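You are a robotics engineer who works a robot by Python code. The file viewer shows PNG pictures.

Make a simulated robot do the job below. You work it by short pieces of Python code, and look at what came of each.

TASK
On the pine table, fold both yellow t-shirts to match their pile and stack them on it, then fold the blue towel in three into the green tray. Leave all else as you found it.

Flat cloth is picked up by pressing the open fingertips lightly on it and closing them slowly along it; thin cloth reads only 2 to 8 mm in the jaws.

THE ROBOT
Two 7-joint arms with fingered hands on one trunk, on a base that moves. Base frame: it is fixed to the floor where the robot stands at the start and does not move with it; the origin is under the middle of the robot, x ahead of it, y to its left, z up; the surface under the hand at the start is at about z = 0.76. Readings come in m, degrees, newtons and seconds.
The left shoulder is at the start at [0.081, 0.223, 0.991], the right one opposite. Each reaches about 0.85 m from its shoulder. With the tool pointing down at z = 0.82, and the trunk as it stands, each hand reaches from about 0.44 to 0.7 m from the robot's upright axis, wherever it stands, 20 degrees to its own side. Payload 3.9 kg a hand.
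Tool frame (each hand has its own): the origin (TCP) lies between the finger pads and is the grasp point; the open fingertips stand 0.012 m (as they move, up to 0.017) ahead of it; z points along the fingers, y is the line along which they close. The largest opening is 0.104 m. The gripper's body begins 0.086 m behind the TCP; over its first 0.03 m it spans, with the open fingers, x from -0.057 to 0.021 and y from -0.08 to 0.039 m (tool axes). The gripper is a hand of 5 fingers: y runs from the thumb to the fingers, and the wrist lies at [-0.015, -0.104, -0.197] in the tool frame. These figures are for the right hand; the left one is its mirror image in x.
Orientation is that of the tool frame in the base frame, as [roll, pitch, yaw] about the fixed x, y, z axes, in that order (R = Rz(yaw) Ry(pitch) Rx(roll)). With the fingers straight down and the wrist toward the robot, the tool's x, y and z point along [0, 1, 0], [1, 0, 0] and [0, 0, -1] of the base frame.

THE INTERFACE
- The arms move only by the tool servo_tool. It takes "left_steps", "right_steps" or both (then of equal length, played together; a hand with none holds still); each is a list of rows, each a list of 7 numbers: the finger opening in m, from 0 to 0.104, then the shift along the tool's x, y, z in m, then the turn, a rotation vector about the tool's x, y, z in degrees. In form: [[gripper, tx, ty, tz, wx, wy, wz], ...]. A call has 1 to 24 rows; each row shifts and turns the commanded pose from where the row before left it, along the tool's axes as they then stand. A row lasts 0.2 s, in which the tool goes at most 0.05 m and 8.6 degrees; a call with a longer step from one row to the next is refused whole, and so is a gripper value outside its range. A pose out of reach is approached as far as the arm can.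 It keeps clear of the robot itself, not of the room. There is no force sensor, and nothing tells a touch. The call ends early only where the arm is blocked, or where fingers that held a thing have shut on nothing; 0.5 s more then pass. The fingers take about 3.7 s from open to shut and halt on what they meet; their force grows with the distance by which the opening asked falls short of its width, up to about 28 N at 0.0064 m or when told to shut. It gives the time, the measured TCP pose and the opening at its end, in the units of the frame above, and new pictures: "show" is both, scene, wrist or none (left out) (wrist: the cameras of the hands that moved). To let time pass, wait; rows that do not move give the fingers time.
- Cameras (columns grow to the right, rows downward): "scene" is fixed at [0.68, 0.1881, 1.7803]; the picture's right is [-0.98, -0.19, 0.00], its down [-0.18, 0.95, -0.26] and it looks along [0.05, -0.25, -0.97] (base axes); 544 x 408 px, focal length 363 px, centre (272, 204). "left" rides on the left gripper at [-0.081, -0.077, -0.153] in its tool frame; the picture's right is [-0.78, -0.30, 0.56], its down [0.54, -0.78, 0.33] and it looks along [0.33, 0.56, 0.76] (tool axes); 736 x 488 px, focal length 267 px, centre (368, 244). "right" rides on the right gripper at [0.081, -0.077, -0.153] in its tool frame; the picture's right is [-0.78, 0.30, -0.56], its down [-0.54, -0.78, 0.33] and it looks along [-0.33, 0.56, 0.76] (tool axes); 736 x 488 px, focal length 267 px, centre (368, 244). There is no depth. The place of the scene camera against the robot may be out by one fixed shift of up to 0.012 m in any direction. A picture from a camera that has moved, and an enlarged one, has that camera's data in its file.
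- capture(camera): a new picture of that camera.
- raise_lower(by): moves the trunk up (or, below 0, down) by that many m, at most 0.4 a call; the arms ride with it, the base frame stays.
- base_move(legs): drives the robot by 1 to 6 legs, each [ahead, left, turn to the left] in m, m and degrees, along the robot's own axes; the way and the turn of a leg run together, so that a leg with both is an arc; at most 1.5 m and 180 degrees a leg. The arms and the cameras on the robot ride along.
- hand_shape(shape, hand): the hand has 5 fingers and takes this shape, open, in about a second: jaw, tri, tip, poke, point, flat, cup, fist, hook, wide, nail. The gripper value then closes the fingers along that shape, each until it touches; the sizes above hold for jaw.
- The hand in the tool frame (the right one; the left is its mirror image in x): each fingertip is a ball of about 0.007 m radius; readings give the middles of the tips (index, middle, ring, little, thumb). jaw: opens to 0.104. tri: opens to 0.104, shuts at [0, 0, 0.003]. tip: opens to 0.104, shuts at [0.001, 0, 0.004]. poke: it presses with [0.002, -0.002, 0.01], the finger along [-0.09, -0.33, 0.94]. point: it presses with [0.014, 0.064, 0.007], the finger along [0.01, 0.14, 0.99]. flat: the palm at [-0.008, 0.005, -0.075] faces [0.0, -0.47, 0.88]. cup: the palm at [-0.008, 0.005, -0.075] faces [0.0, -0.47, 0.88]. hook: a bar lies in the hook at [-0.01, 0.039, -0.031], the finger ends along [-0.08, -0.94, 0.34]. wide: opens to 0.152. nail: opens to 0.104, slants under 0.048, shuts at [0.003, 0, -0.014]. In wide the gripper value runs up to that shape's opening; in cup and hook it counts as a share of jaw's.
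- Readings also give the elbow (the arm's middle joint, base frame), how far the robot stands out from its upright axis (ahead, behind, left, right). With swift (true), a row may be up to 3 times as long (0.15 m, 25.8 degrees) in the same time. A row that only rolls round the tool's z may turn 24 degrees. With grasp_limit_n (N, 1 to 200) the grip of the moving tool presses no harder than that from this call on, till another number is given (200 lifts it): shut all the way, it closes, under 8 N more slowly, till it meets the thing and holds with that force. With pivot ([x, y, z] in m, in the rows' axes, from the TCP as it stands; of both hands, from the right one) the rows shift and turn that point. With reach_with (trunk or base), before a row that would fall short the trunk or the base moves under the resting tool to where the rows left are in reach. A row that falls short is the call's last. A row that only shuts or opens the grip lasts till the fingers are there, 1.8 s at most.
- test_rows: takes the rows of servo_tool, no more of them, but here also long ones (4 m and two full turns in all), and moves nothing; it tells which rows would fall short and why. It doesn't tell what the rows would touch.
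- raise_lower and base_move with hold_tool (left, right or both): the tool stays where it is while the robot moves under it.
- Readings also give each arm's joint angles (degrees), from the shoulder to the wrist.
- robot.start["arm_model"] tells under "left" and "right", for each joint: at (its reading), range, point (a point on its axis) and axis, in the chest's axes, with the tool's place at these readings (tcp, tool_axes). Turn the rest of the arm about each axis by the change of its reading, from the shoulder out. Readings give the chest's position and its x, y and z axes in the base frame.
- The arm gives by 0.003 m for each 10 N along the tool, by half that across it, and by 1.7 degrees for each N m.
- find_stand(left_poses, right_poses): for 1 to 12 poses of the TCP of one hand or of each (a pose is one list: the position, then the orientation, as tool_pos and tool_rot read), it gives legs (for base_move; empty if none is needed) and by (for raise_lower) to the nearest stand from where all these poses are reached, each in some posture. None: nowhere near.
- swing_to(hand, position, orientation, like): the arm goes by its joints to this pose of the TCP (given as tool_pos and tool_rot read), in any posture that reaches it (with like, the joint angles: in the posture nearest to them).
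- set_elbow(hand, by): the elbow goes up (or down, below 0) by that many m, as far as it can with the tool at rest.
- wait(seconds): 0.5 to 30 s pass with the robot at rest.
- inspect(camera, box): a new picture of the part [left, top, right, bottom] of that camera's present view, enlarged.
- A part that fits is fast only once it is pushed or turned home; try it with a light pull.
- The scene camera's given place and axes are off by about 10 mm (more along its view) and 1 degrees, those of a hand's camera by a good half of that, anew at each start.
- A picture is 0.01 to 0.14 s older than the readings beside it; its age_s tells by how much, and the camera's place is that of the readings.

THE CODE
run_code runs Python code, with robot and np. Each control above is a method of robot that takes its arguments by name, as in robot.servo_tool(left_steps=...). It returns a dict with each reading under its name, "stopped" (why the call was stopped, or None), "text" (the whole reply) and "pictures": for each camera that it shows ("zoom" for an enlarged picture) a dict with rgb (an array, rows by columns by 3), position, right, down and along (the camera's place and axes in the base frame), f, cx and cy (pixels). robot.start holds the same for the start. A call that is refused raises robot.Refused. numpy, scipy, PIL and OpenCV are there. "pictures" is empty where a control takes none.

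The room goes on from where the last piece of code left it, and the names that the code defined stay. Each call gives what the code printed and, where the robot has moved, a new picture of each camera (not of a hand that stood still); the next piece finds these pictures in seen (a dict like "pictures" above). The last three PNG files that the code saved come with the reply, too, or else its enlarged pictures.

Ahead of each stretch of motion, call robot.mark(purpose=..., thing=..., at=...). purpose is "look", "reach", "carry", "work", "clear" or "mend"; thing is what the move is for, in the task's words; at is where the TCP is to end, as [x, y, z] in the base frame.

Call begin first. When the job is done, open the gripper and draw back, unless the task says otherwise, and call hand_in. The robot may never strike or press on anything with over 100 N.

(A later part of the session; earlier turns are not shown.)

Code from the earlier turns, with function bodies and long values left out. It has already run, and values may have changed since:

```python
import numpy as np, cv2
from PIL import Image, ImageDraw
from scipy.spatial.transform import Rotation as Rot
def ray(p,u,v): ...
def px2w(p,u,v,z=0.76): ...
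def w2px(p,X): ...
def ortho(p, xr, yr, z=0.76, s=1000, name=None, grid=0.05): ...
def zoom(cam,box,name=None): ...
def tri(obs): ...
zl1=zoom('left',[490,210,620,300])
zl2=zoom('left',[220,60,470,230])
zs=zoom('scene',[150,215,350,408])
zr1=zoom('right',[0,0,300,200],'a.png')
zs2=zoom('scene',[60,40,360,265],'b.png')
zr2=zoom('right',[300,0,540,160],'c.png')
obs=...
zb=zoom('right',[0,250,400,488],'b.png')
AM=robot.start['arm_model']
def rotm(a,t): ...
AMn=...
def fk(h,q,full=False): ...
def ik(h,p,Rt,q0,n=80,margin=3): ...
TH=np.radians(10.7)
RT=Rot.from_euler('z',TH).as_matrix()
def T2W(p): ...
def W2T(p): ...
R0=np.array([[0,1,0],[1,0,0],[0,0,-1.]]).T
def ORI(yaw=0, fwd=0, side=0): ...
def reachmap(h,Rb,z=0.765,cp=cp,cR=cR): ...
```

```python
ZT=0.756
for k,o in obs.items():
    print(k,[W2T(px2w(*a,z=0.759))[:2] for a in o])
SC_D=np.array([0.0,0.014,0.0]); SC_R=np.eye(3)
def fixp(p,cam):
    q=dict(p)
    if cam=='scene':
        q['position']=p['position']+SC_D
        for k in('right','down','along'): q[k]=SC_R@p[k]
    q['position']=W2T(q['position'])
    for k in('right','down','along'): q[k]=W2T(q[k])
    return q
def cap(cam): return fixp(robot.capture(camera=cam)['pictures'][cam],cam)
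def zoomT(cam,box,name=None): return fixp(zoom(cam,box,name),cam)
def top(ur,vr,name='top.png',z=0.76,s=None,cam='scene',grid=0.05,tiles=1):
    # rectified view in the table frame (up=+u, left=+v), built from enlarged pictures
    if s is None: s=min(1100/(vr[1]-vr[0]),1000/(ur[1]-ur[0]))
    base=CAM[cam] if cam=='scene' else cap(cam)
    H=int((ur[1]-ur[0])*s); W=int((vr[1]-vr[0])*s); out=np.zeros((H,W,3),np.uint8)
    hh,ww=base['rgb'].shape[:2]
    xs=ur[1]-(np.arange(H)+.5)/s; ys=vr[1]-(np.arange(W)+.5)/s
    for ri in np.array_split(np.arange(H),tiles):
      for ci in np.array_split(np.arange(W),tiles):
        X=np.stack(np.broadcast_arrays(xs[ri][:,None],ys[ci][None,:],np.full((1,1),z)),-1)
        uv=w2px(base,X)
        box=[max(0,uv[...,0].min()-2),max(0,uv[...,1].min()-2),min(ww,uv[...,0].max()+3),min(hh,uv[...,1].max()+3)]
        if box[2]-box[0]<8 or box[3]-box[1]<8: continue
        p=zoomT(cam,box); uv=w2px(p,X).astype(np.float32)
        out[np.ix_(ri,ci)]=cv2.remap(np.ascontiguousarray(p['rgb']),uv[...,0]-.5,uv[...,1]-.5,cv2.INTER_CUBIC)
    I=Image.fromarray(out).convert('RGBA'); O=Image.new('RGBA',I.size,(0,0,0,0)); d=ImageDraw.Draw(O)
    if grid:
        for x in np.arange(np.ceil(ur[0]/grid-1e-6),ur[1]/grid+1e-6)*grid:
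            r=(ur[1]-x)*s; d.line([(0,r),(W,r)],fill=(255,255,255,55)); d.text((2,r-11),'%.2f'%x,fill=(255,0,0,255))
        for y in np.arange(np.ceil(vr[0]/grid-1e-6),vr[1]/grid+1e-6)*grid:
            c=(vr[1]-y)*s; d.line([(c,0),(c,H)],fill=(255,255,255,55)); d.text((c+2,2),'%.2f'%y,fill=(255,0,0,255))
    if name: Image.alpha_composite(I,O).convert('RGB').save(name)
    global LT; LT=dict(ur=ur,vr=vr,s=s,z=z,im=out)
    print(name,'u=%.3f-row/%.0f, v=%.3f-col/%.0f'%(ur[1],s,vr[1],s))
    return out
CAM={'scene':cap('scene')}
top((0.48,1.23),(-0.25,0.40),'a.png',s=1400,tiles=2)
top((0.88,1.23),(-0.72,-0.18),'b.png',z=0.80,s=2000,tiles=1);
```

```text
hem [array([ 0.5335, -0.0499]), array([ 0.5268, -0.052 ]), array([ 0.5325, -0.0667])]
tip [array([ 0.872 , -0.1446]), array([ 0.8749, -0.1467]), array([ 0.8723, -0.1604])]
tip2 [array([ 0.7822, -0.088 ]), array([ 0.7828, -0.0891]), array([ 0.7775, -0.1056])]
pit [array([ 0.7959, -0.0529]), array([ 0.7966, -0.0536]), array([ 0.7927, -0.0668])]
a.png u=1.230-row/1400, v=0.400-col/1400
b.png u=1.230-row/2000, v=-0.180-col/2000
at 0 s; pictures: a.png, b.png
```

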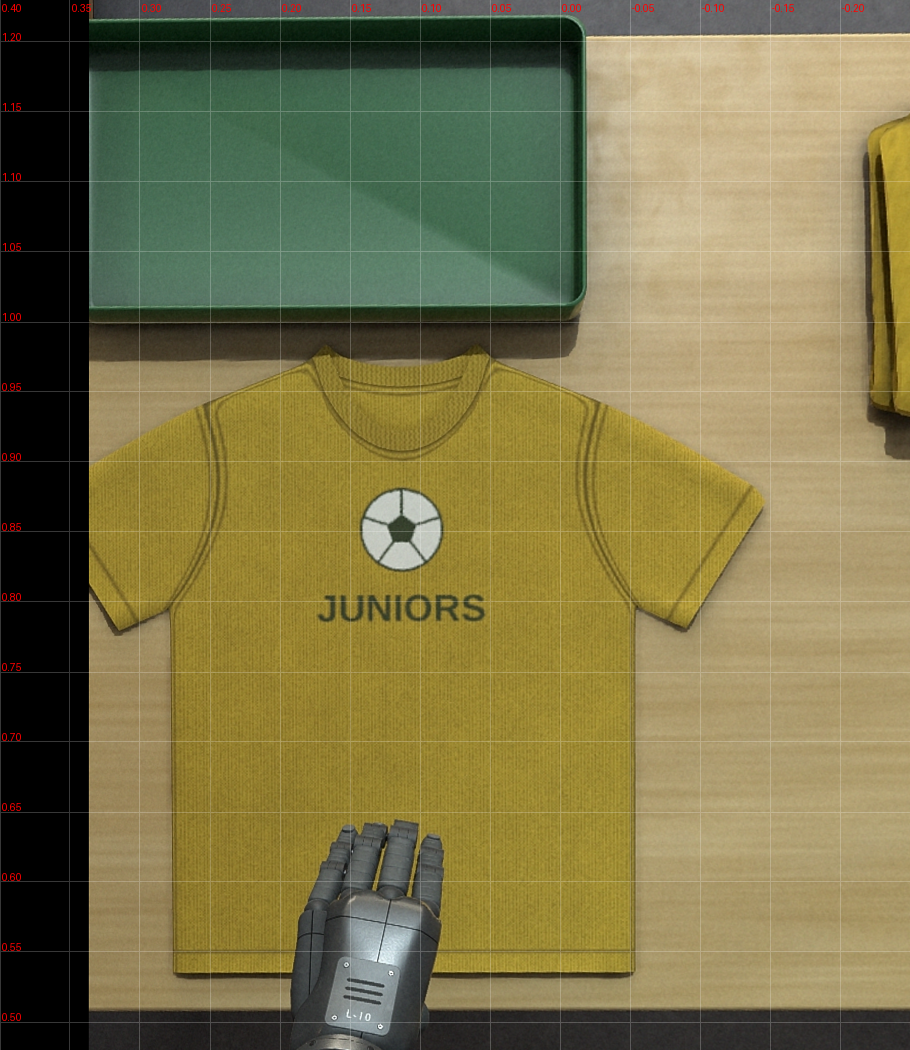

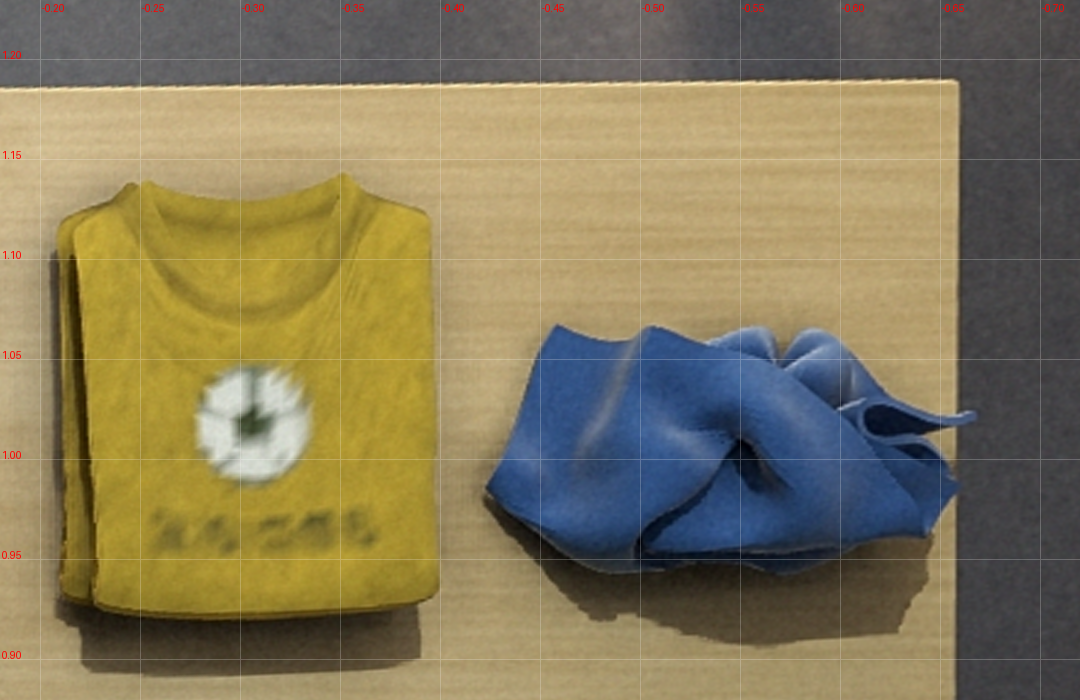

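```python
from scipy.interpolate import PchipInterpolator
from scipy.spatial.transform import Slerp
ST={}; CMD={}; LOG=[]
def upd(r):
    for k,v in r.items():
        if k not in('pictures',): ST[k]=v
def meas(h):
    return W2T(ST[h+'_tool_pos']), RT.T@Rot.from_euler('xyz',ST[h+'_tool_rot'],degrees=True).as_matrix()
def sync(hs=('left','right')):
    for h in hs:
        p,R=meas(h); g=CMD[h][2] if h in CMD else 0.104
        CMD[h]=(p,R,g)
upd(robot.start); sync()
def baseT():
    x,y,a=ST['robot x, y, heading']; p=W2T([x,y,0]); return np.array([p[0],p[1],a-10.7])
def chestT(b=None):
    c=W2T(ST['chest position']); R=RT.T@np.array(ST['chest axes']).T
    if b is None: return c,R
    b0=baseT(); Rz=Rot.from_euler('z',b[2]-b0[2],degrees=True).as_matrix()
    return Rz@(c-np.array([b0[0],b0[1],0]))+np.array([b[0],b[1],0]),Rz@R
def path(wps,v=0.2,w=35,gs=0.028,start=None,ease=True):
    # wps: dict hand-> list of (pos,R or None,grip or None); returns dict hand-> list of samples (one per row)
    start=start or CMD
    hs=list(wps); n=len(wps[hs[0]]); K={}
    for h in hs:
        L=[start[h]]
        for p,R,g in wps[h]:
            L.append((L[-1][0] if p is None else np.array(p,float),L[-1][1] if R is None else R,L[-1][2] if g is None else g))
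        K[h]=L
    vv=np.broadcast_to(v,n)
    dur=[max([0.05]+[max(np.linalg.norm(K[h][i+1][0]-K[h][i][0])/vv[i],np.degrees(Rot.from_matrix(K[h][i][1].T@K[h][i+1][1]).magnitude())/w,abs(K[h][i+1][2]-K[h][i][2])/gs if gs else 0) for h in hs]) for i in range(n)]
    t=np.r_[0,np.cumsum(dur)]; N=max(1,int(np.ceil(t[-1]/0.2-1e-6)))+(1 if ease and t[-1]>0.6 else 0)
    while True:
        wt=np.ones(N)
        if ease and N>3: wt[0]=wt[-1]=0.5
        s=np.cumsum(wt)/wt.sum()*t[-1]; s[-1]=t[-1]; out={}; ok=True
        for h in hs:
            P=PchipInterpolator(t,np.array([k[0] for k in K[h]]))(s)
            Rs=Slerp(t,Rot.from_matrix(np.array([k[1] for k in K[h]])))(np.clip(s,0,t[-1])).as_matrix()
            G=np.interp(s,t,[k[2] for k in K[h]])
            out[h]=list(zip(P,Rs,G)); rr=np.array(torows(start[h],out[h]))
            if np.linalg.norm(rr[:,1:4],axis=1).max()>0.0495 or np.linalg.norm(rr[:,4:],axis=1).max()>8.5: ok=False
        if ok: return out
        N+=1
def torows(s0,samples):
    rows=[];p0,R0_,_=s0
    for p,R,g in samples:
        rows.append([float(np.clip(g,0,0.104))]+list(map(float,R0_.T@(p-p0)))+list(map(float,np.degrees(Rot.from_matrix(R0_.T@R).as_rotvec()))));p0,R0_=p,R
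    return rows
def simq(out,b=None,q0=None,chest=None,verbose=True):
    c,R=chest or chestT(b); res={}
    for h in out:
        q=np.array((q0 or {}).get(h,ST[h+'_joint angles'])); bad=[];Q=[];ez=9
        for i,(p,Rr,g) in enumerate(out[h]):
            q,e=ik(h,R.T@(p-c),R.T@Rr,q); Q.append(q)
            if e>0.002: bad.append((i,round(e,3)))
        res[h]=q; Q=np.array(Q)
        if verbose: print(h,len(Q),'bad',bad,'\n  min',Q.min(0).round(0),'max',Q.max(0).round(0))
    return res
def test(out):
    n=len(next(iter(out.values()))); idx=list(range(n)) if n<=24 else sorted(set(np.linspace(0,n-1,24).round().astype(int)))
    r=robot.test_rows(**{h+'_steps':torows(CMD[h],[out[h][i] for i in idx]) for h in out}); print(r['text']); return r
def report(hs=('left','right')):
    for h in hs:
        p,R=meas(h); print(' ',h,'at',p,'err',(p-CMD[h][0]).round(4),'rot err %.1f'%np.degrees(Rot.from_matrix(R.T@CMD[h][1]).magnitude()),'gap',ST[h+'_finger_gap'],'q',np.round(ST[h+'_joint angles']).astype(int))
    print('  t',ST['time'],'base',baseT(),'chest z',ST['chest position'][2],'stopped',ST['stopped'])
def play(out,quiet=False,**kw):
    n=len(next(iter(out.values())))
    for ch in np.array_split(np.arange(n),int(np.ceil(n/24))):
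        r=robot.servo_tool(**{h+'_steps':torows(CMD[h],[out[h][i] for i in ch]) for h in out},**kw); upd(r); LOG.append(r)
        for h in out: CMD[h]=out[h][ch[-1]]
        big=[h for h in out if np.linalg.norm(meas(h)[0]-CMD[h][0])>0.012]
        if r['stopped'] or big:
            print('!!',r['stopped'],big); print(r['text'][:400]); report(list(out)); sync(list(out)); raise RuntimeError('move fell short')
    if not quiet: report(list(out))
    return r
def go(left=None,right=None,v=0.2,w=35,gs=0.028,ease=True,quiet=False,**kw):
    wps={h:x for h,x in(('left',left),('right',right)) if x}
    return play(path(wps,v,w,gs,ease=ease),quiet=quiet,**kw)
def mark(purpose,thing,at): robot.mark(purpose=purpose,thing=thing,at=[float(x) for x in T2W(at)])
def ride(p,b):
    b0=baseT(); Rz=Rot.from_euler('z',b[2]-b0[2],degrees=True).as_matrix()
    return Rz@(np.array(p)-np.array([b0[0],b0[1],0]))+np.array([b[0],b[1],0])
def drive(b,**kw):
    b0=baseT(); a=np.radians(b0[2]); d=np.array(b[:2])-b0[:2]; dt=b[2]-b0[2]
    loc=np.array([np.cos(a)*d[0]+np.sin(a)*d[1],-np.sin(a)*d[0]+np.cos(a)*d[1]])
    if abs(dt)>0.01 and ARC:
        t=np.radians(dt); V=np.array([[np.sin(t),-(1-np.cos(t))],[1-np.cos(t),np.sin(t)]])/t; loc=np.linalg.solve(V,loc)
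    r=robot.base_move(legs=[[float(loc[0]),float(loc[1]),float(dt)]],**kw); upd(r); LOG.append(r); sync(); print('base',baseT(),r['stopped']); return r
ARC=True
def trunk(by,**kw):
    r=robot.raise_lower(by=float(by),**kw); upd(r); LOG.append(r); sync(); c,R=chestT(); print('chest',c-np.r_[baseT()[:2],0],'pitch %.1f'%np.degrees(np.arcsin(-R[2,0])),ST['trunk travel left (down, up)'],r['stopped']); return r
SG={'left':1,'right':-1}
for ub in (0.14,0.18,0.22):
    b=(ub,0.06,0); print(ub)
    st={h:(ride(CMD[h][0],b),Rot.from_euler('z',10.8,degrees=True).as_matrix()@CMD[h][1],0.104) for h in SG}
    wp={h:[((0.885,0.113+s*0.205,0.82),ORI(s*15),0.05),((0.885,0.113+s*0.205,0.77),None,None),((0.87,0.09+s*0.21,0.95),ORI(0,15),None),((0.96,0.02+s*0.215,1.22),ORI(0,55),None),((0.80,0.02+s*0.215,1.02),ORI(0,20),None),((0.60,0.02+s*0.205,0.78),ORI(0,0),None)] for h,s in SG.items()}
    simq(path(wp,start=st),b)
```

```text
0.14
left 41 bad [] 
  min [ 82.  18. -67.  51.  29. -97.  33.] max [120.  51. -58. 134.  63. -46.  74.]
right 41 bad [] 
  min [  94.   19.  -82.   51. -138.   39. -149.] max [ 123.   70.  -68.  135. -107.   97. -112.]
0.18
left 41 bad [(40, np.float64(0.005))] 
  min [ 80.  24. -67.  66.  27. -98.  38.] max [118.  53. -58. 141.  63. -54.  78.]
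right 41 bad [(40, np.float64(0.006))] 
  min [  94.   25.  -82.   66. -141.   46. -143.] max [ 123.   74.  -68.  141. -107.   97. -109.]
0.22
left 41 bad [(37, np.float64(0.002)), (38, np.float64(0.017)), (39, np.float64(0.03)), (40, np.float64(0.036))] 
  min [  78.   29.  -67.   77.   27. -104.   42.] max [117.  52. -56. 141.  64. -62.  78.]
right 41 bad [(37, np.float64(0.003)), (38, np.float64(0.018)), (39, np.float64(0.031)), (40, np.float64(0.037))] 
  min [  96.   30.  -83.   77. -142.   52. -139.] max [ 123.   76.  -67.  141. -106.   98. -109.]
at 0 s; pictures: none, as the robot has not moved
```

```python
b=(0.15,0.05,0)
mark('reach','flat yellow t-shirt, by its sleeves',(0.885,0.113+0.2,0.80))
drive(b)
wp={h:[((0.80,0.113+s*0.215,0.89),ORI(s*10),0.07),((0.882,0.113+s*0.20,0.80),ORI(s*15),0.05)] for h,s in SG.items()}
o=path(wp); simq(o); test(o)
play(o)
print(ST['left_fingertips'],ST['right_fingertips'],ST['chest position'],ST['stands out'])
```

```text
base [ 0.1491  0.0494 -0.1   ] None
left 11 bad [] 
  min [ 93.  33. -66.  67.  47. -97.  45.] max [ 98.  51. -58. 112.  64. -76.  54.]
right 11 bad [] 
  min [ 101.   19.  -81.   63. -129.   76. -119.] max [ 113.   50.  -68.  115. -106.   98. -117.]
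every row is in reach
left fingertips at the last pose, as now bent (base frame): [[0.863, 0.491, 0.798], [0.857, 0.507, 0.797], [0.85, 0.522, 0.801], [0.841, 0.535, 0.82], [0.755, 0.446, 0.799]]
right fingertips at the last pose, as now bent (base frame): [[0.941, 0.08, 0.798], [0.94, 0.063, 0.797], [0.939, 0.046, 0.801], [0.936, 0.031, 0.82], [0.823, 0.083, 0.799]]
  left at [0.8817 0.3127 0.8012] err [-0.0003 -0.0003  0.0012] rot err 0.3 gap 0.049 q [ 92  34 -64  69  47 -77  46]
  right at [ 0.8817 -0.0867  0.8007] err [-0.0003  0.0003  0.0007] rot err 0.3 gap 0.0498 q [ 101   20  -81   65 -129   76 -119]
  t 5.6 base [ 0.149   0.0494 -0.2   ] chest z 0.9996 stopped None
[[-0.0063, 0.032, 0.004], [0.0101, 0.0311, 0.0039], [0.0275, 0.0336, 0.0], [0.0421, 0.0348, -0.0119], [-0.0005, -0.0337, 0.0028]] [[0.0058, 0.0323, 0.0038], [-0.0118, 0.0321, 0.0045], [-0.027, 0.0325, -0.0003], [-0.0422, 0.0341, -0.0119], [-0.0004, -0.0331, 0.0029]] [0.1825, 0.0848, 0.9996] [0.8, 0.44, 0.47, 0.39]
at 6 s; pictures: scene, right, left
```

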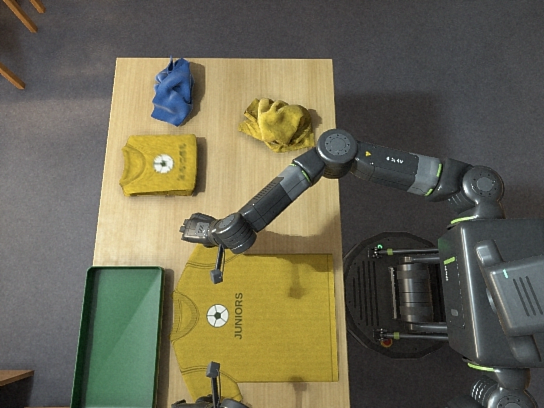

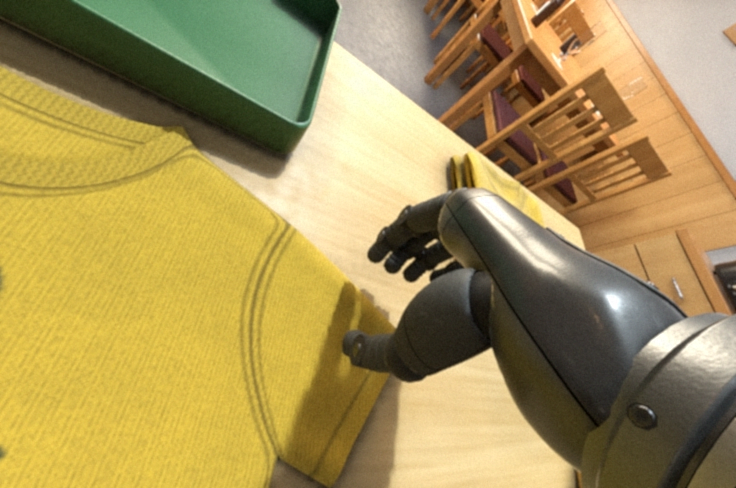

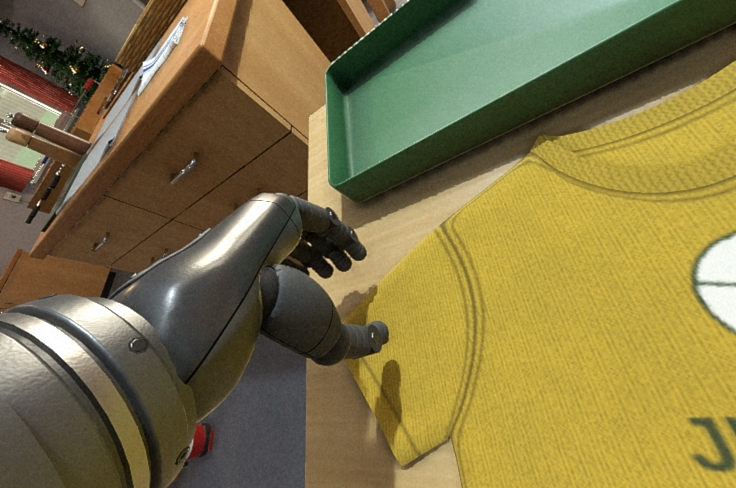

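```python
HP={'L0':fixp(robot.start['pictures']['left'],'left'),'R0':fixp(robot.start['pictures']['right'],'right'),'L1':cap('left'),'R1':cap('right')}
def ncc_shift(p1,p2,ur,vr,z,s=2000,m=0.02):
    a=ortho(p1,ur,vr,z,s).astype(np.float32); b=ortho(p2,(ur[0]-m,ur[1]+m),(vr[0]-m,vr[1]+m),z,s).astype(np.float32)
    f=lambda im:(lambda g:cv2.GaussianBlur(g,(0,0),2)-cv2.GaussianBlur(g,(0,0),12))(np.log(im.mean(2)+5))
    r=cv2.matchTemplate(f(b),f(a),cv2.TM_CCOEFF_NORMED); _,mx,_,l=cv2.minMaxLoc(r)
    return round(mx,2),np.round([m-l[1]/s,m-l[0]/s],4)
for z in (0.75,0.755,0.76,0.765):
    print(z,'L1-R1 collar',ncc_shift(HP['L1'],HP['R1'],(0.89,0.975),(0.085,0.135),z),'R0-R1 seam',ncc_shift(HP['R0'],HP['R1'],(0.82,0.93),(-0.05,-0.005),z),'L0-L1',ncc_shift(HP['L0'],HP['L1'],(0.82,0.93),(0.10,0.18),z))
top((0.72,1.03),(0.05,0.42),'a.png',cam='left',z=0.76,s=2200)
top((0.72,1.03),(-0.2,0.17),'b.png',cam='right',z=0.76,s=2200);
```

```text
0.75 L1-R1 collar (0.06, array([ 0.0135, -0.005 ])) R0-R1 seam (0.56, array([-0.02  , -0.0125])) L0-L1 (0.17, array([ 0.0115, -0.003 ]))
0.755 L1-R1 collar (0.08, array([ 0.001, -0.015])) R0-R1 seam (0.17, array([-0.02, -0.01])) L0-L1 (0.16, array([0.016 , 0.0005]))
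0.76 L1-R1 collar (0.09, array([ 0.02, -0.02])) R0-R1 seam (0.19, array([-0.0105, -0.0185])) L0-L1 (0.16, array([0.02 , 0.004]))
0.765 L1-R1 collar (0.09, array([ 0.0015, -0.019 ])) R0-R1 seam (0.26, array([-0.001 , -0.0175])) L0-L1 (0.17, array([0.01  , 0.0145]))
a.png u=1.030-row/2200, v=0.420-col/2200
b.png u=1.030-row/2200, v=0.170-col/2200
at 6 s; pictures: a.png, b.png
```

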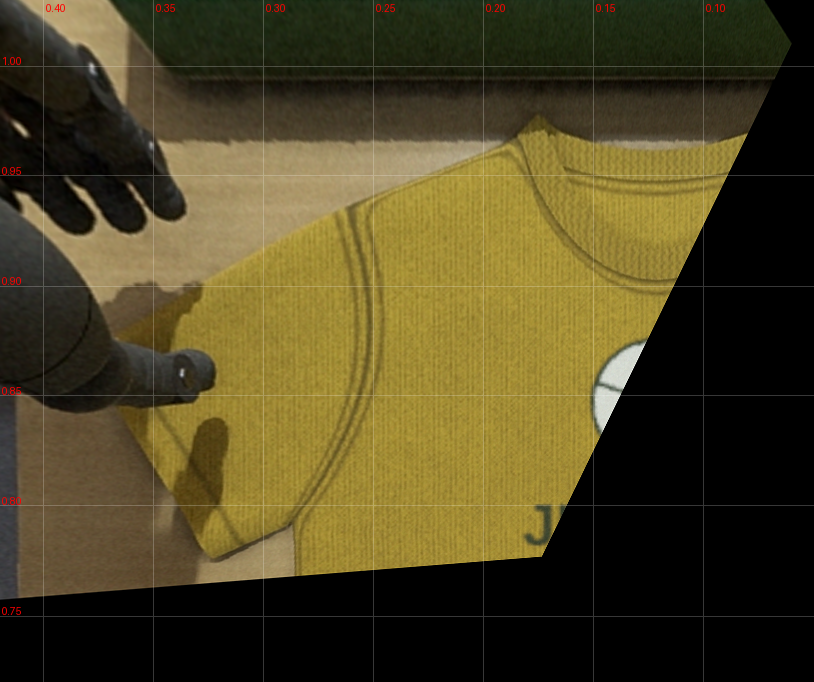

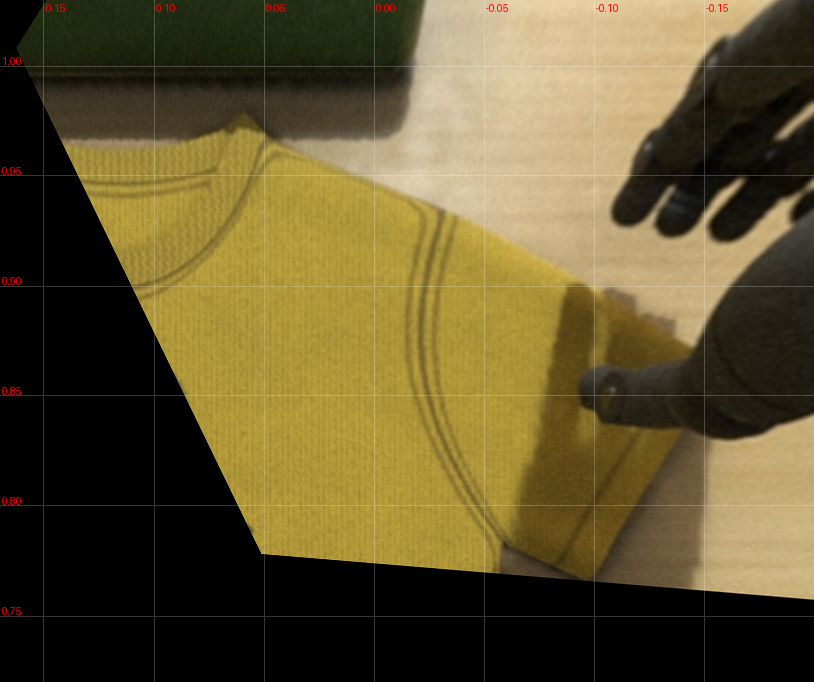

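```python
def tips(h):
    p,R=meas(h); return np.array(ST[h+'_fingertips'])@R.T+p
mark('reach','flat yellow t-shirt, by its sleeves',(0.888,0.313,0.768))
go(left=[((0.890,0.314,0.771),None,None)],right=[((0.887,-0.088,0.771),None,None)],v=0.06)
for h in SG: print(np.array(ST[h+'_fingertips'])[[0,1,4]], tips(h)[:,2])
```

```text
left at [0.8903 0.3129 0.7732] err [ 0.0003 -0.0011  0.0022] rot err 0.3 gap 0.0493 q [ 90  32 -65  65  46 -73  45]
  right at [ 0.8866 -0.0882  0.7731] err [-0.0004 -0.0002  0.0021] rot err 0.3 gap 0.0501 q [  99   20  -82   63 -130   73 -118]
  t 6.7 base [ 0.149   0.0494 -0.2   ] chest z 0.9998 stopped None
[[-0.0063  0.032   0.004 ]
 [ 0.0101  0.0311  0.0039]
 [-0.0005 -0.0337  0.0028]] [0.7692 0.7693 0.7731 0.785  0.7704]
[[ 0.0058  0.0323  0.0038]
 [-0.0118  0.0321  0.0045]
 [-0.0012 -0.0341  0.0032]] [0.7693 0.7687 0.7736 0.7852 0.7698]
at 7 s; pictures: scene, right, left
```

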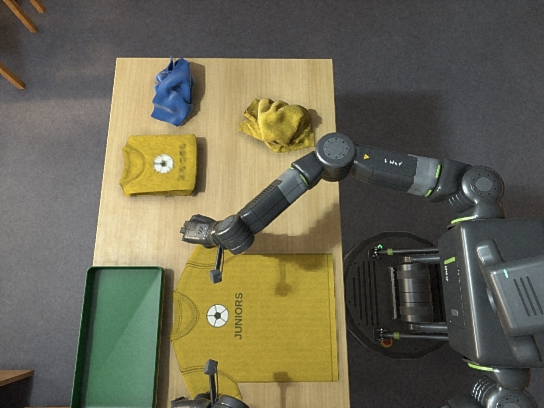

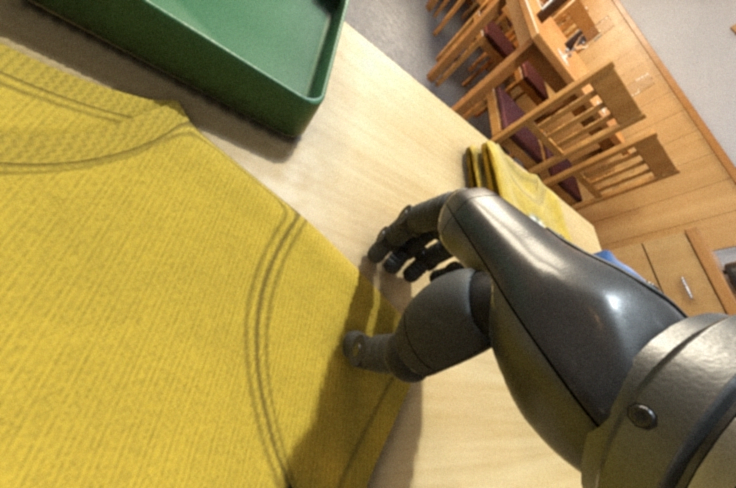

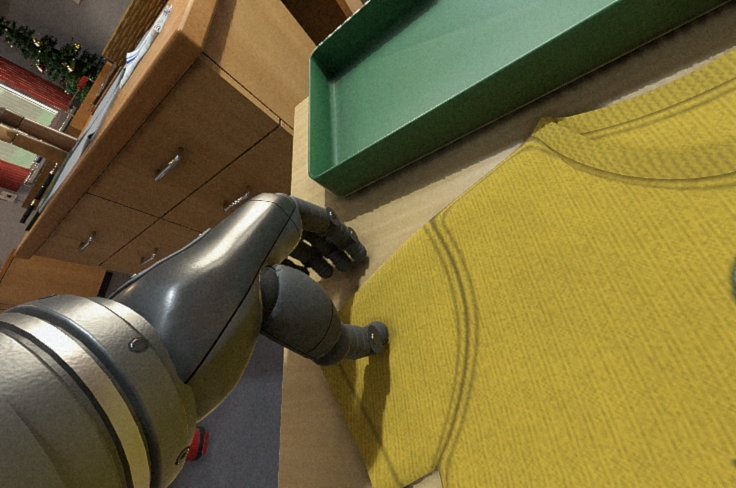

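```python
go(left=[((0.890,0.314,0.766),None,None)],right=[((0.887,-0.088,0.766),None,None)],v=0.03)
for h in SG: print(np.array(ST[h+'_fingertips'])[[0,1,4]], tips(h)[:,2])
def tipzoom(h,name=None):
    return zoomT(h,[290,200,500,400] if h=='right' else [246,200,456,400],name or h+'_z.png')
tipzoom('left');tipzoom('right');
```

```text
left at [0.8899 0.3125 0.7731] err [-0.0001 -0.0015  0.0071] rot err 0.4 gap 0.0494 q [ 90  32 -65  64  46 -73  45]
  right at [ 0.8861 -0.088   0.7721] err [-0.0009 -0.      0.0061] rot err 0.3 gap 0.0506 q [  99   19  -82   62 -129   73 -119]
  t 7.6 base [ 0.149   0.0494 -0.2   ] chest z 1.0001 stopped None
[[-0.0063  0.032   0.004 ]
 [ 0.0109  0.0315  0.0042]
 [ 0.0009 -0.0333  0.0027]] [0.7691 0.7688 0.7729 0.7847 0.7705]
[[ 0.0058  0.0323  0.0038]
 [-0.0118  0.0321  0.0045]
 [-0.0013 -0.0322  0.0029]] [0.7681 0.7674 0.7722 0.7838 0.7694]
at 8 s; pictures: scene, left_z.png, right_z.png
```

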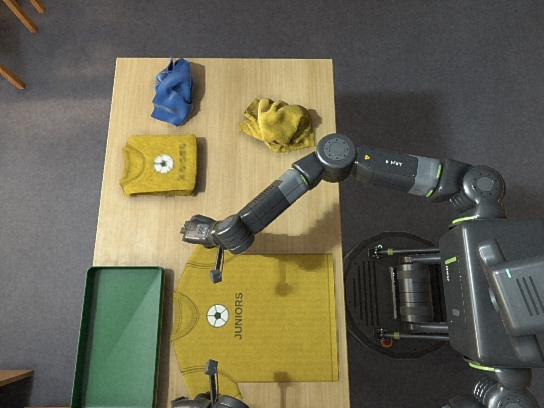

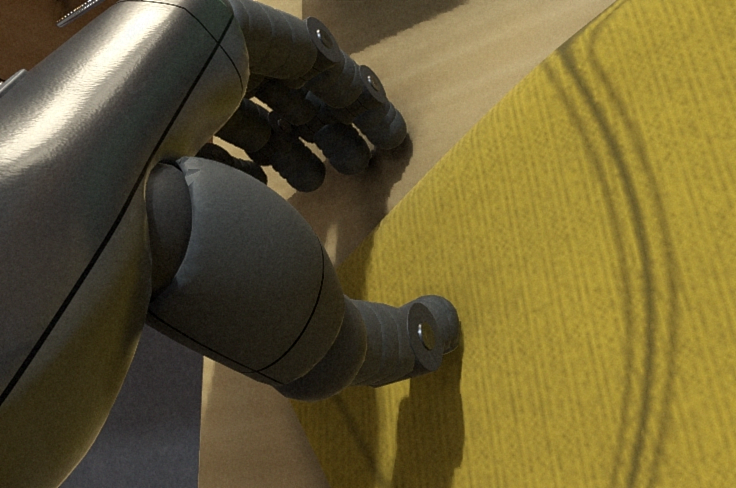

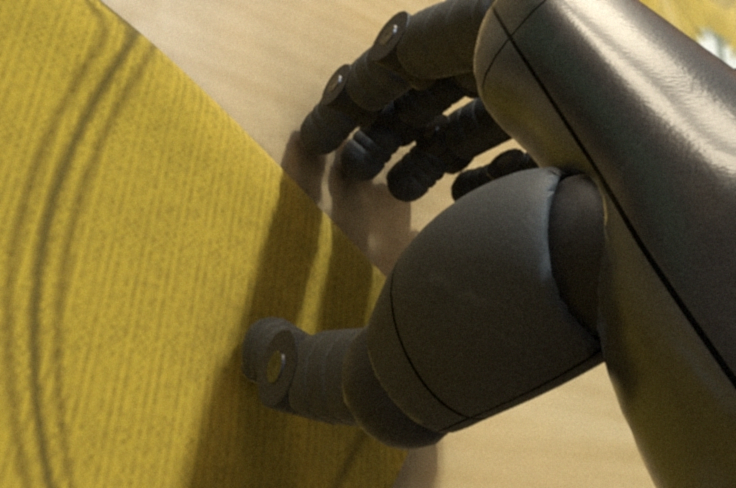

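```python
ZT=0.7615
mark('reach','flat yellow t-shirt, by its sleeves',(0.89,0.314,0.772))
go(left=[((0.890,0.314,0.770),None,0.04)],right=[((0.887,-0.088,0.7695),None,0.04)],v=0.03)
for h in SG: print(np.array(ST[h+'_fingertips'])[[0,1,4]], tips(h)[:,2])
tipzoom('left');tipzoom('right');
```

```text
left at [0.89   0.3125 0.7722] err [-0.     -0.0015  0.0022] rot err 0.4 gap 0.037 q [ 91  32 -66  65  47 -72  46]
  right at [ 0.8865 -0.0873  0.7723] err [-0.0005  0.0007  0.0028] rot err 0.3 gap 0.0403 q [  99   19  -82   62 -130   73 -118]
  t 8.5 base [ 0.149   0.0494 -0.2   ] chest z 1.0001 stopped None
[[-0.0055  0.023   0.003 ]
 [ 0.011   0.0262  0.003 ]
 [-0.0002 -0.0209  0.0016]] [0.7691 0.7691 0.7715 0.7839 0.7707]
[[ 0.0054  0.0261  0.0036]
 [-0.011   0.0281  0.0041]
 [-0.0009 -0.0263  0.0029]] [0.7686 0.7681 0.7725 0.7839 0.7695]
at 9 s; pictures: scene, right, left, left_z.png, right_z.png
```

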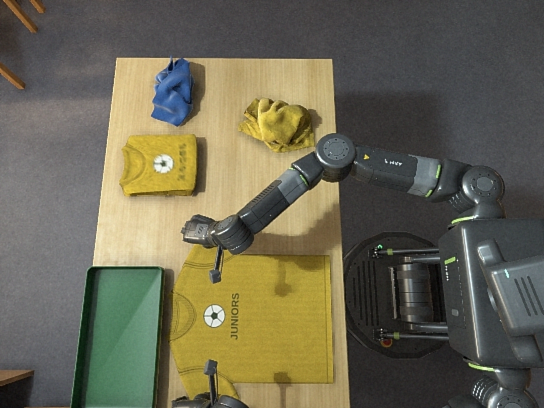

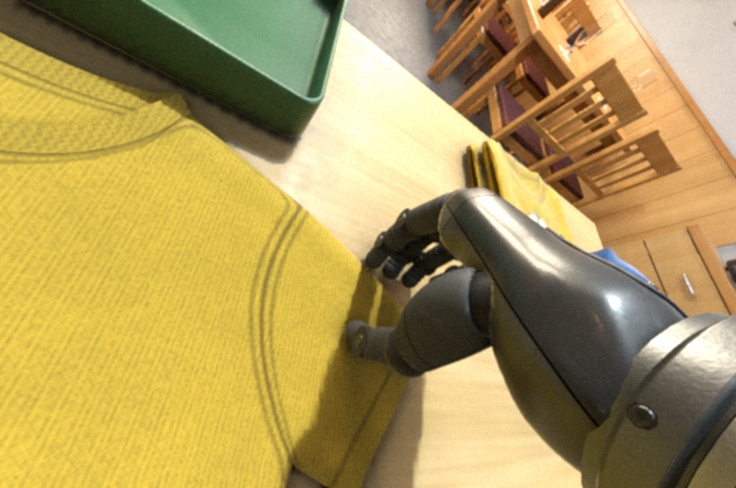

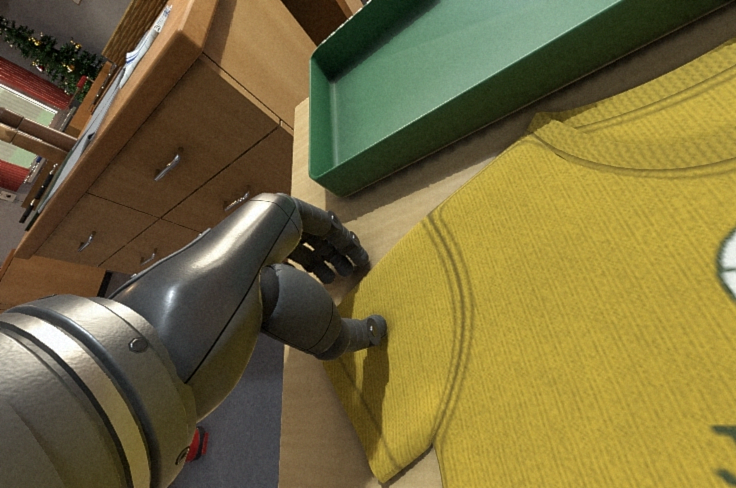

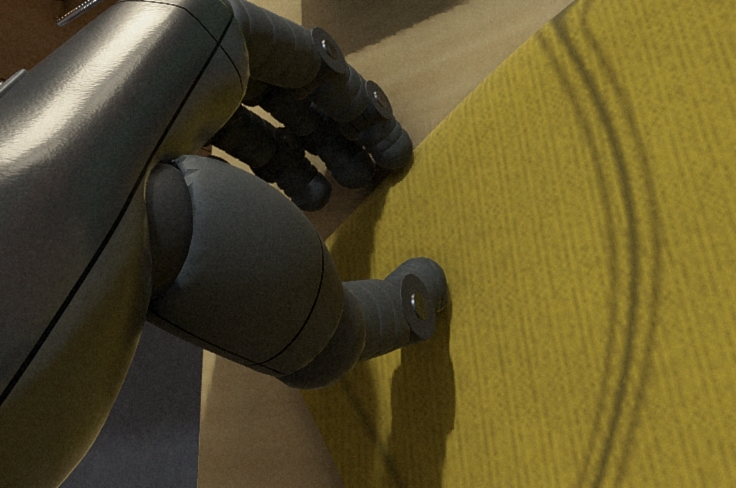

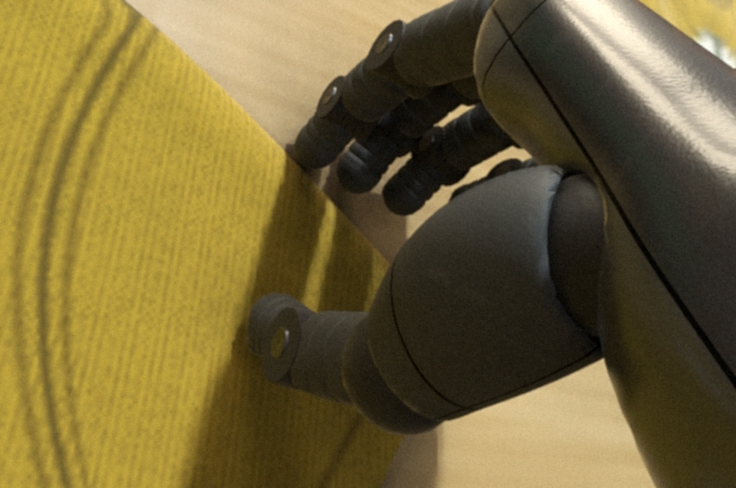

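```python
go(left=[(None,None,0.0)],right=[(None,None,0.0)],gs=0.022,ease=False)
for h in SG: print(np.array(ST[h+'_fingertips'])[[0,1,4]], tips(h)[:,2])
tipzoom('left');tipzoom('right');
```

```text
left at [0.89   0.3127 0.7724] err [ 0.     -0.0013  0.0024] rot err 0.4 gap 0.005 q [ 91  32 -66  65  46 -72  46]
  right at [ 0.8865 -0.0882  0.7714] err [-0.0005 -0.0002  0.0019] rot err 0.2 gap 0.0042 q [  99   19  -82   63 -130   73 -118]
  t 14.3 base [ 0.149   0.0494 -0.2   ] chest z 1.0002 stopped None
[[-0.0005  0.0098  0.0031]
 [ 0.0105  0.0083  0.0025]
 [ 0.0034 -0.0029 -0.0001]] [0.7693 0.7699 0.7712 0.7844 0.7725]
[[ 0.0059  0.0099  0.0033]
 [-0.0116  0.0069  0.0031]
 [ 0.0012  0.0041 -0.0027]] [0.7681 0.7683 0.7709 0.7836 0.7741]
at 15 s; pictures: scene, right, left, left_z.png, right_z.png
```

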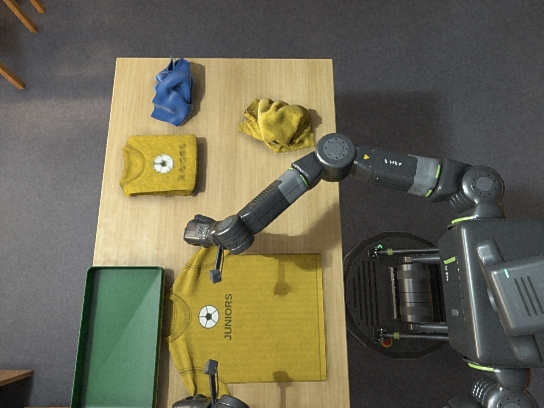

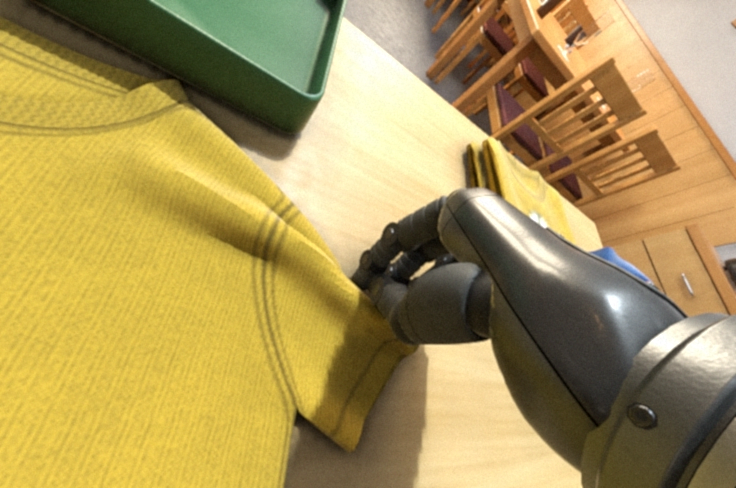

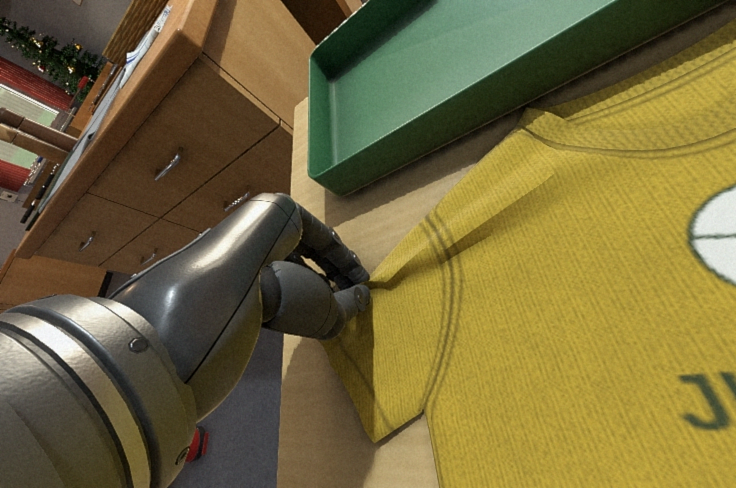

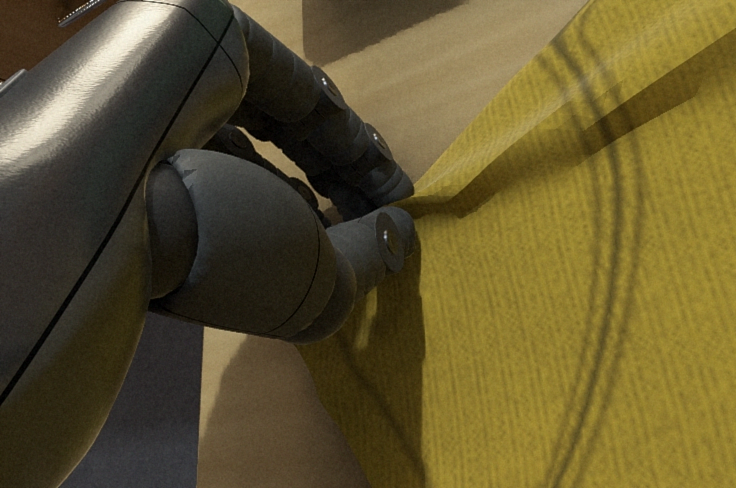

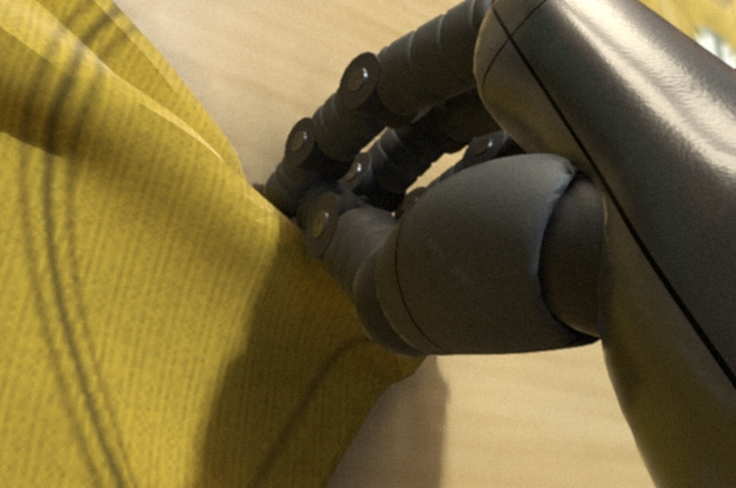

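```python
mark('work','flat yellow t-shirt: turn it over',(0.87,0.31,0.90))
go(left=[((0.885,0.313,0.81),ORI(10),None),((0.87,0.30,0.90),ORI(0,10),None)],right=[((0.885,-0.088,0.81),ORI(-10),None),((0.87,-0.10,0.90),ORI(0,10),None)],v=0.12)
for h in SG: print(np.array(ST[h+'_fingertips'])[[0,1,4]])
tipzoom('left');tipzoom('right');
```

```text
!! stopped in row 3 (right hand): the held thing left the tool; the commanded pose is now the measured one ['left', 'right']
time: 15.8
left_tool_pos: [0.8125, 0.4709, 0.8049]
left_tool_rot: [179.8, 0.2, 111.3]
left_finger_gap: 0.0013
left_shape: jaw
left_fingertips: [[-0.0092, 0.007, 0.0043], [0.0104, 0.0092, 0.0043], [0.0278, 0.003, 0.0007], [0.0415, 0.0062, -0.0124], [0.0014, 0.0003, -0.0003]]
left_joint angles: [92.8, 33.7, -64.6, 67.4, 49.4, -74.3, 41.0]
left_elbow: [0.419, 0.524, 0.942]
right_tool_pos: [0.8857, 0.
  left at [0.8858 0.3119 0.8049] err [ 0.0158  0.0119 -0.0951] rot err 14.4 gap 0.0013 q [ 93  34 -65  67  49 -74  41]
  right at [ 0.8847 -0.0884  0.8052] err [ 0.0147  0.0116 -0.0948] rot err 14.6 gap 0.0 q [ 101   21  -81   65 -127   74 -123]
  t 15.8 base [ 0.149   0.0494 -0.2   ] chest z 1.0 stopped stopped in row 3 (right hand): the held thing left the tool; the commanded pose is now the measured one
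Traceback (most recent call last):
  File "code17", line 2, in <module>
    go(left=[((0.885,0.313,0.81),ORI(10),None),((0.87,0.30,0.90),ORI(0,10),None)],right=[((0.885,-0.088,0.81),ORI(-10),None),((0.87,-0.10,0.90),ORI(0,10),None)],v=0.12)
    ~~^^^^^^^^^^^^^^^^^^^^^^^^^^^^^^^^^^^^^^^^^^^^^^^^^^^^^^^^^^^^^^^^^^^^^^^^^^^^^^^^^^^^^^^^^^^^^^^^^^^^^^^^^^^^^^^^^^^^^^^^^^^^^^^^^^^^^^^^^^^^^^^^^^^^^^^^^^^^^^^^^^
  File "code10", line 80, in go
    return play(path(wps,v,w,gs,ease=ease),quiet=quiet,**kw)
  File "code10", line 75, in play
    print('!!',r['stopped'],big); print(r['text'][:400]); report(list(out)); sync(list(out)); raise RuntimeError('move fell short')
                                                                                              ^^^^^^^^^^^^^^^^^^^^^^^^^^^^^^^^^^^^^
RuntimeError: move fell short
at 16 s; pictures: scene, right, left
```

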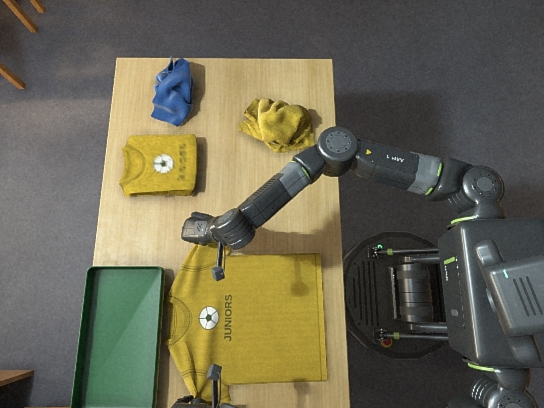

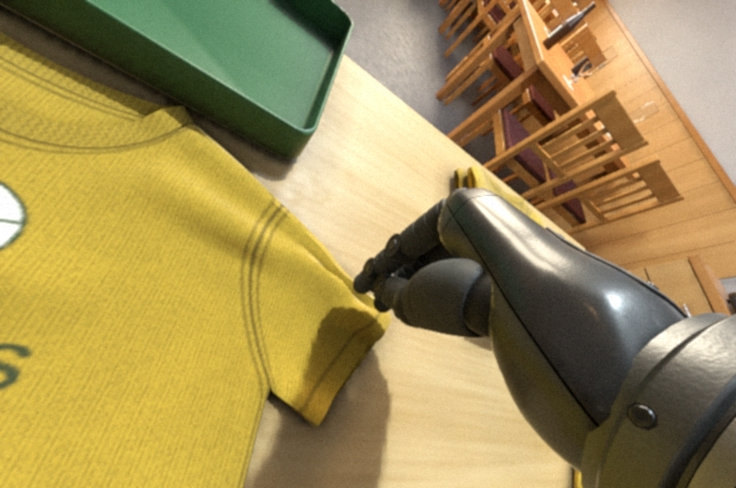

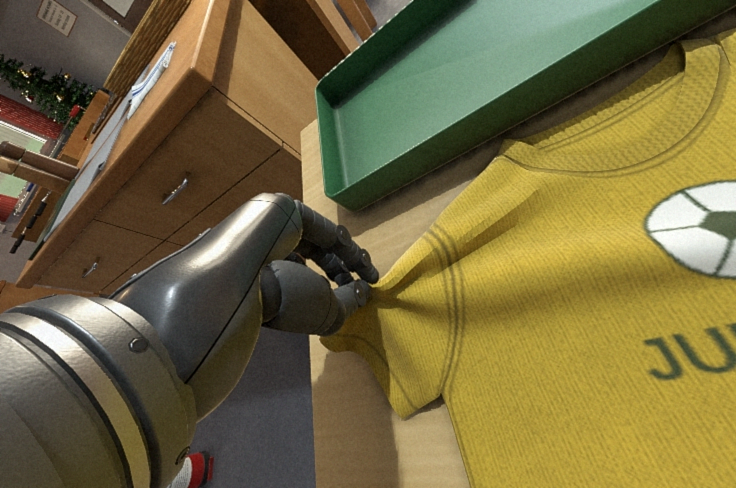

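```python
for h in SG: print(np.array(ST[h+'_fingertips']))
zoom('left',[320,250,430,330],'a.png');zoom('right',[310,240,430,340],'b.png')
top((0.74,1.03),(-0.2,0.17),'c.png',cam='right',z=0.766,s=2200);
```

```text
[[-0.0092  0.007   0.0043]
 [ 0.0104  0.0092  0.0043]
 [ 0.0278  0.003   0.0007]
 [ 0.0415  0.0062 -0.0124]
 [ 0.0014  0.0003 -0.0003]]
[[ 0.0072  0.005   0.0052]
 [-0.0125 -0.0009  0.0036]
 [-0.0263  0.0006 -0.0002]
 [-0.0426  0.0031 -0.0111]
 [-0.0008  0.0097 -0.0022]]
c.png u=1.030-row/2200, v=0.170-col/2200
at 17 s; pictures: a.png, b.png, c.png
```

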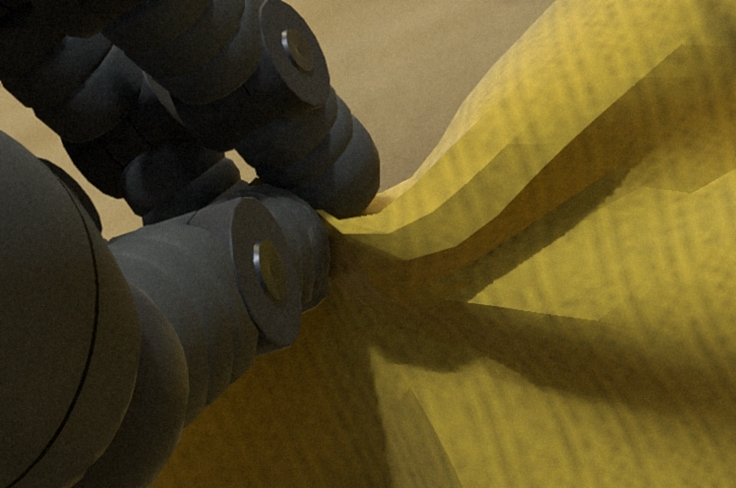

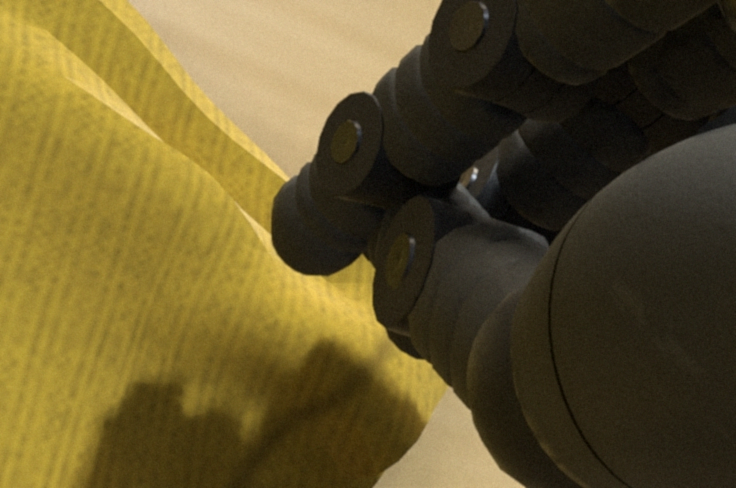

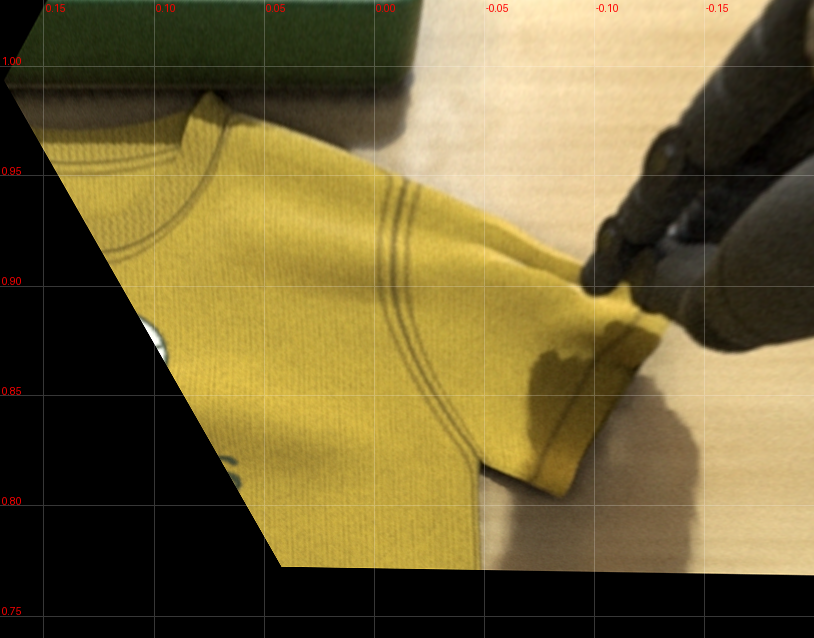

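```python
mark('mend','flat yellow t-shirt: grip anew at the shoulders',(0.905,0.255,0.80))
go(left=[((0.887,0.312,0.795),None,0.02),((0.90,0.255,0.80),ORI(10),0.062)],right=[((0.887,-0.08,0.805),None,0.02),((0.90,-0.02,0.80),ORI(-10),0.062)],v=0.1)
for h in SG: print(np.array(ST[h+'_fingertips'])[[0,1,4]])
top((0.76,1.03),(0.08,0.42),'a.png',cam='left',z=0.766,s=2200)
top((0.76,1.03),(-0.17,0.17),'b.png',cam='right',z=0.766,s=2200);
```

```text
left at [0.8989 0.2552 0.8   ] err [-0.0011  0.0002  0.    ] rot err 0.4 gap 0.0622 q [ 93  26 -65  63  46 -75  44]
  right at [ 0.9002 -0.0196  0.8002] err [0.0002 0.0004 0.0002] rot err 0.2 gap 0.0611 q [ 102    9  -82   52 -127   72 -124]
  t 20.6 base [ 0.149   0.0494 -0.2   ] chest z 1.0001 stopped None
[[-0.0061  0.0388  0.004 ]
 [ 0.0112  0.0381  0.0047]
 [ 0.0003 -0.0392  0.0037]]
[[ 0.0056  0.0379  0.004 ]
 [-0.0109  0.0376  0.0047]
 [ 0.0003 -0.039   0.0024]]
a.png u=1.030-row/2200, v=0.420-col/2200
b.png u=1.030-row/2200, v=0.170-col/2200
at 21 s; pictures: scene, right, left, a.png, b.png
```

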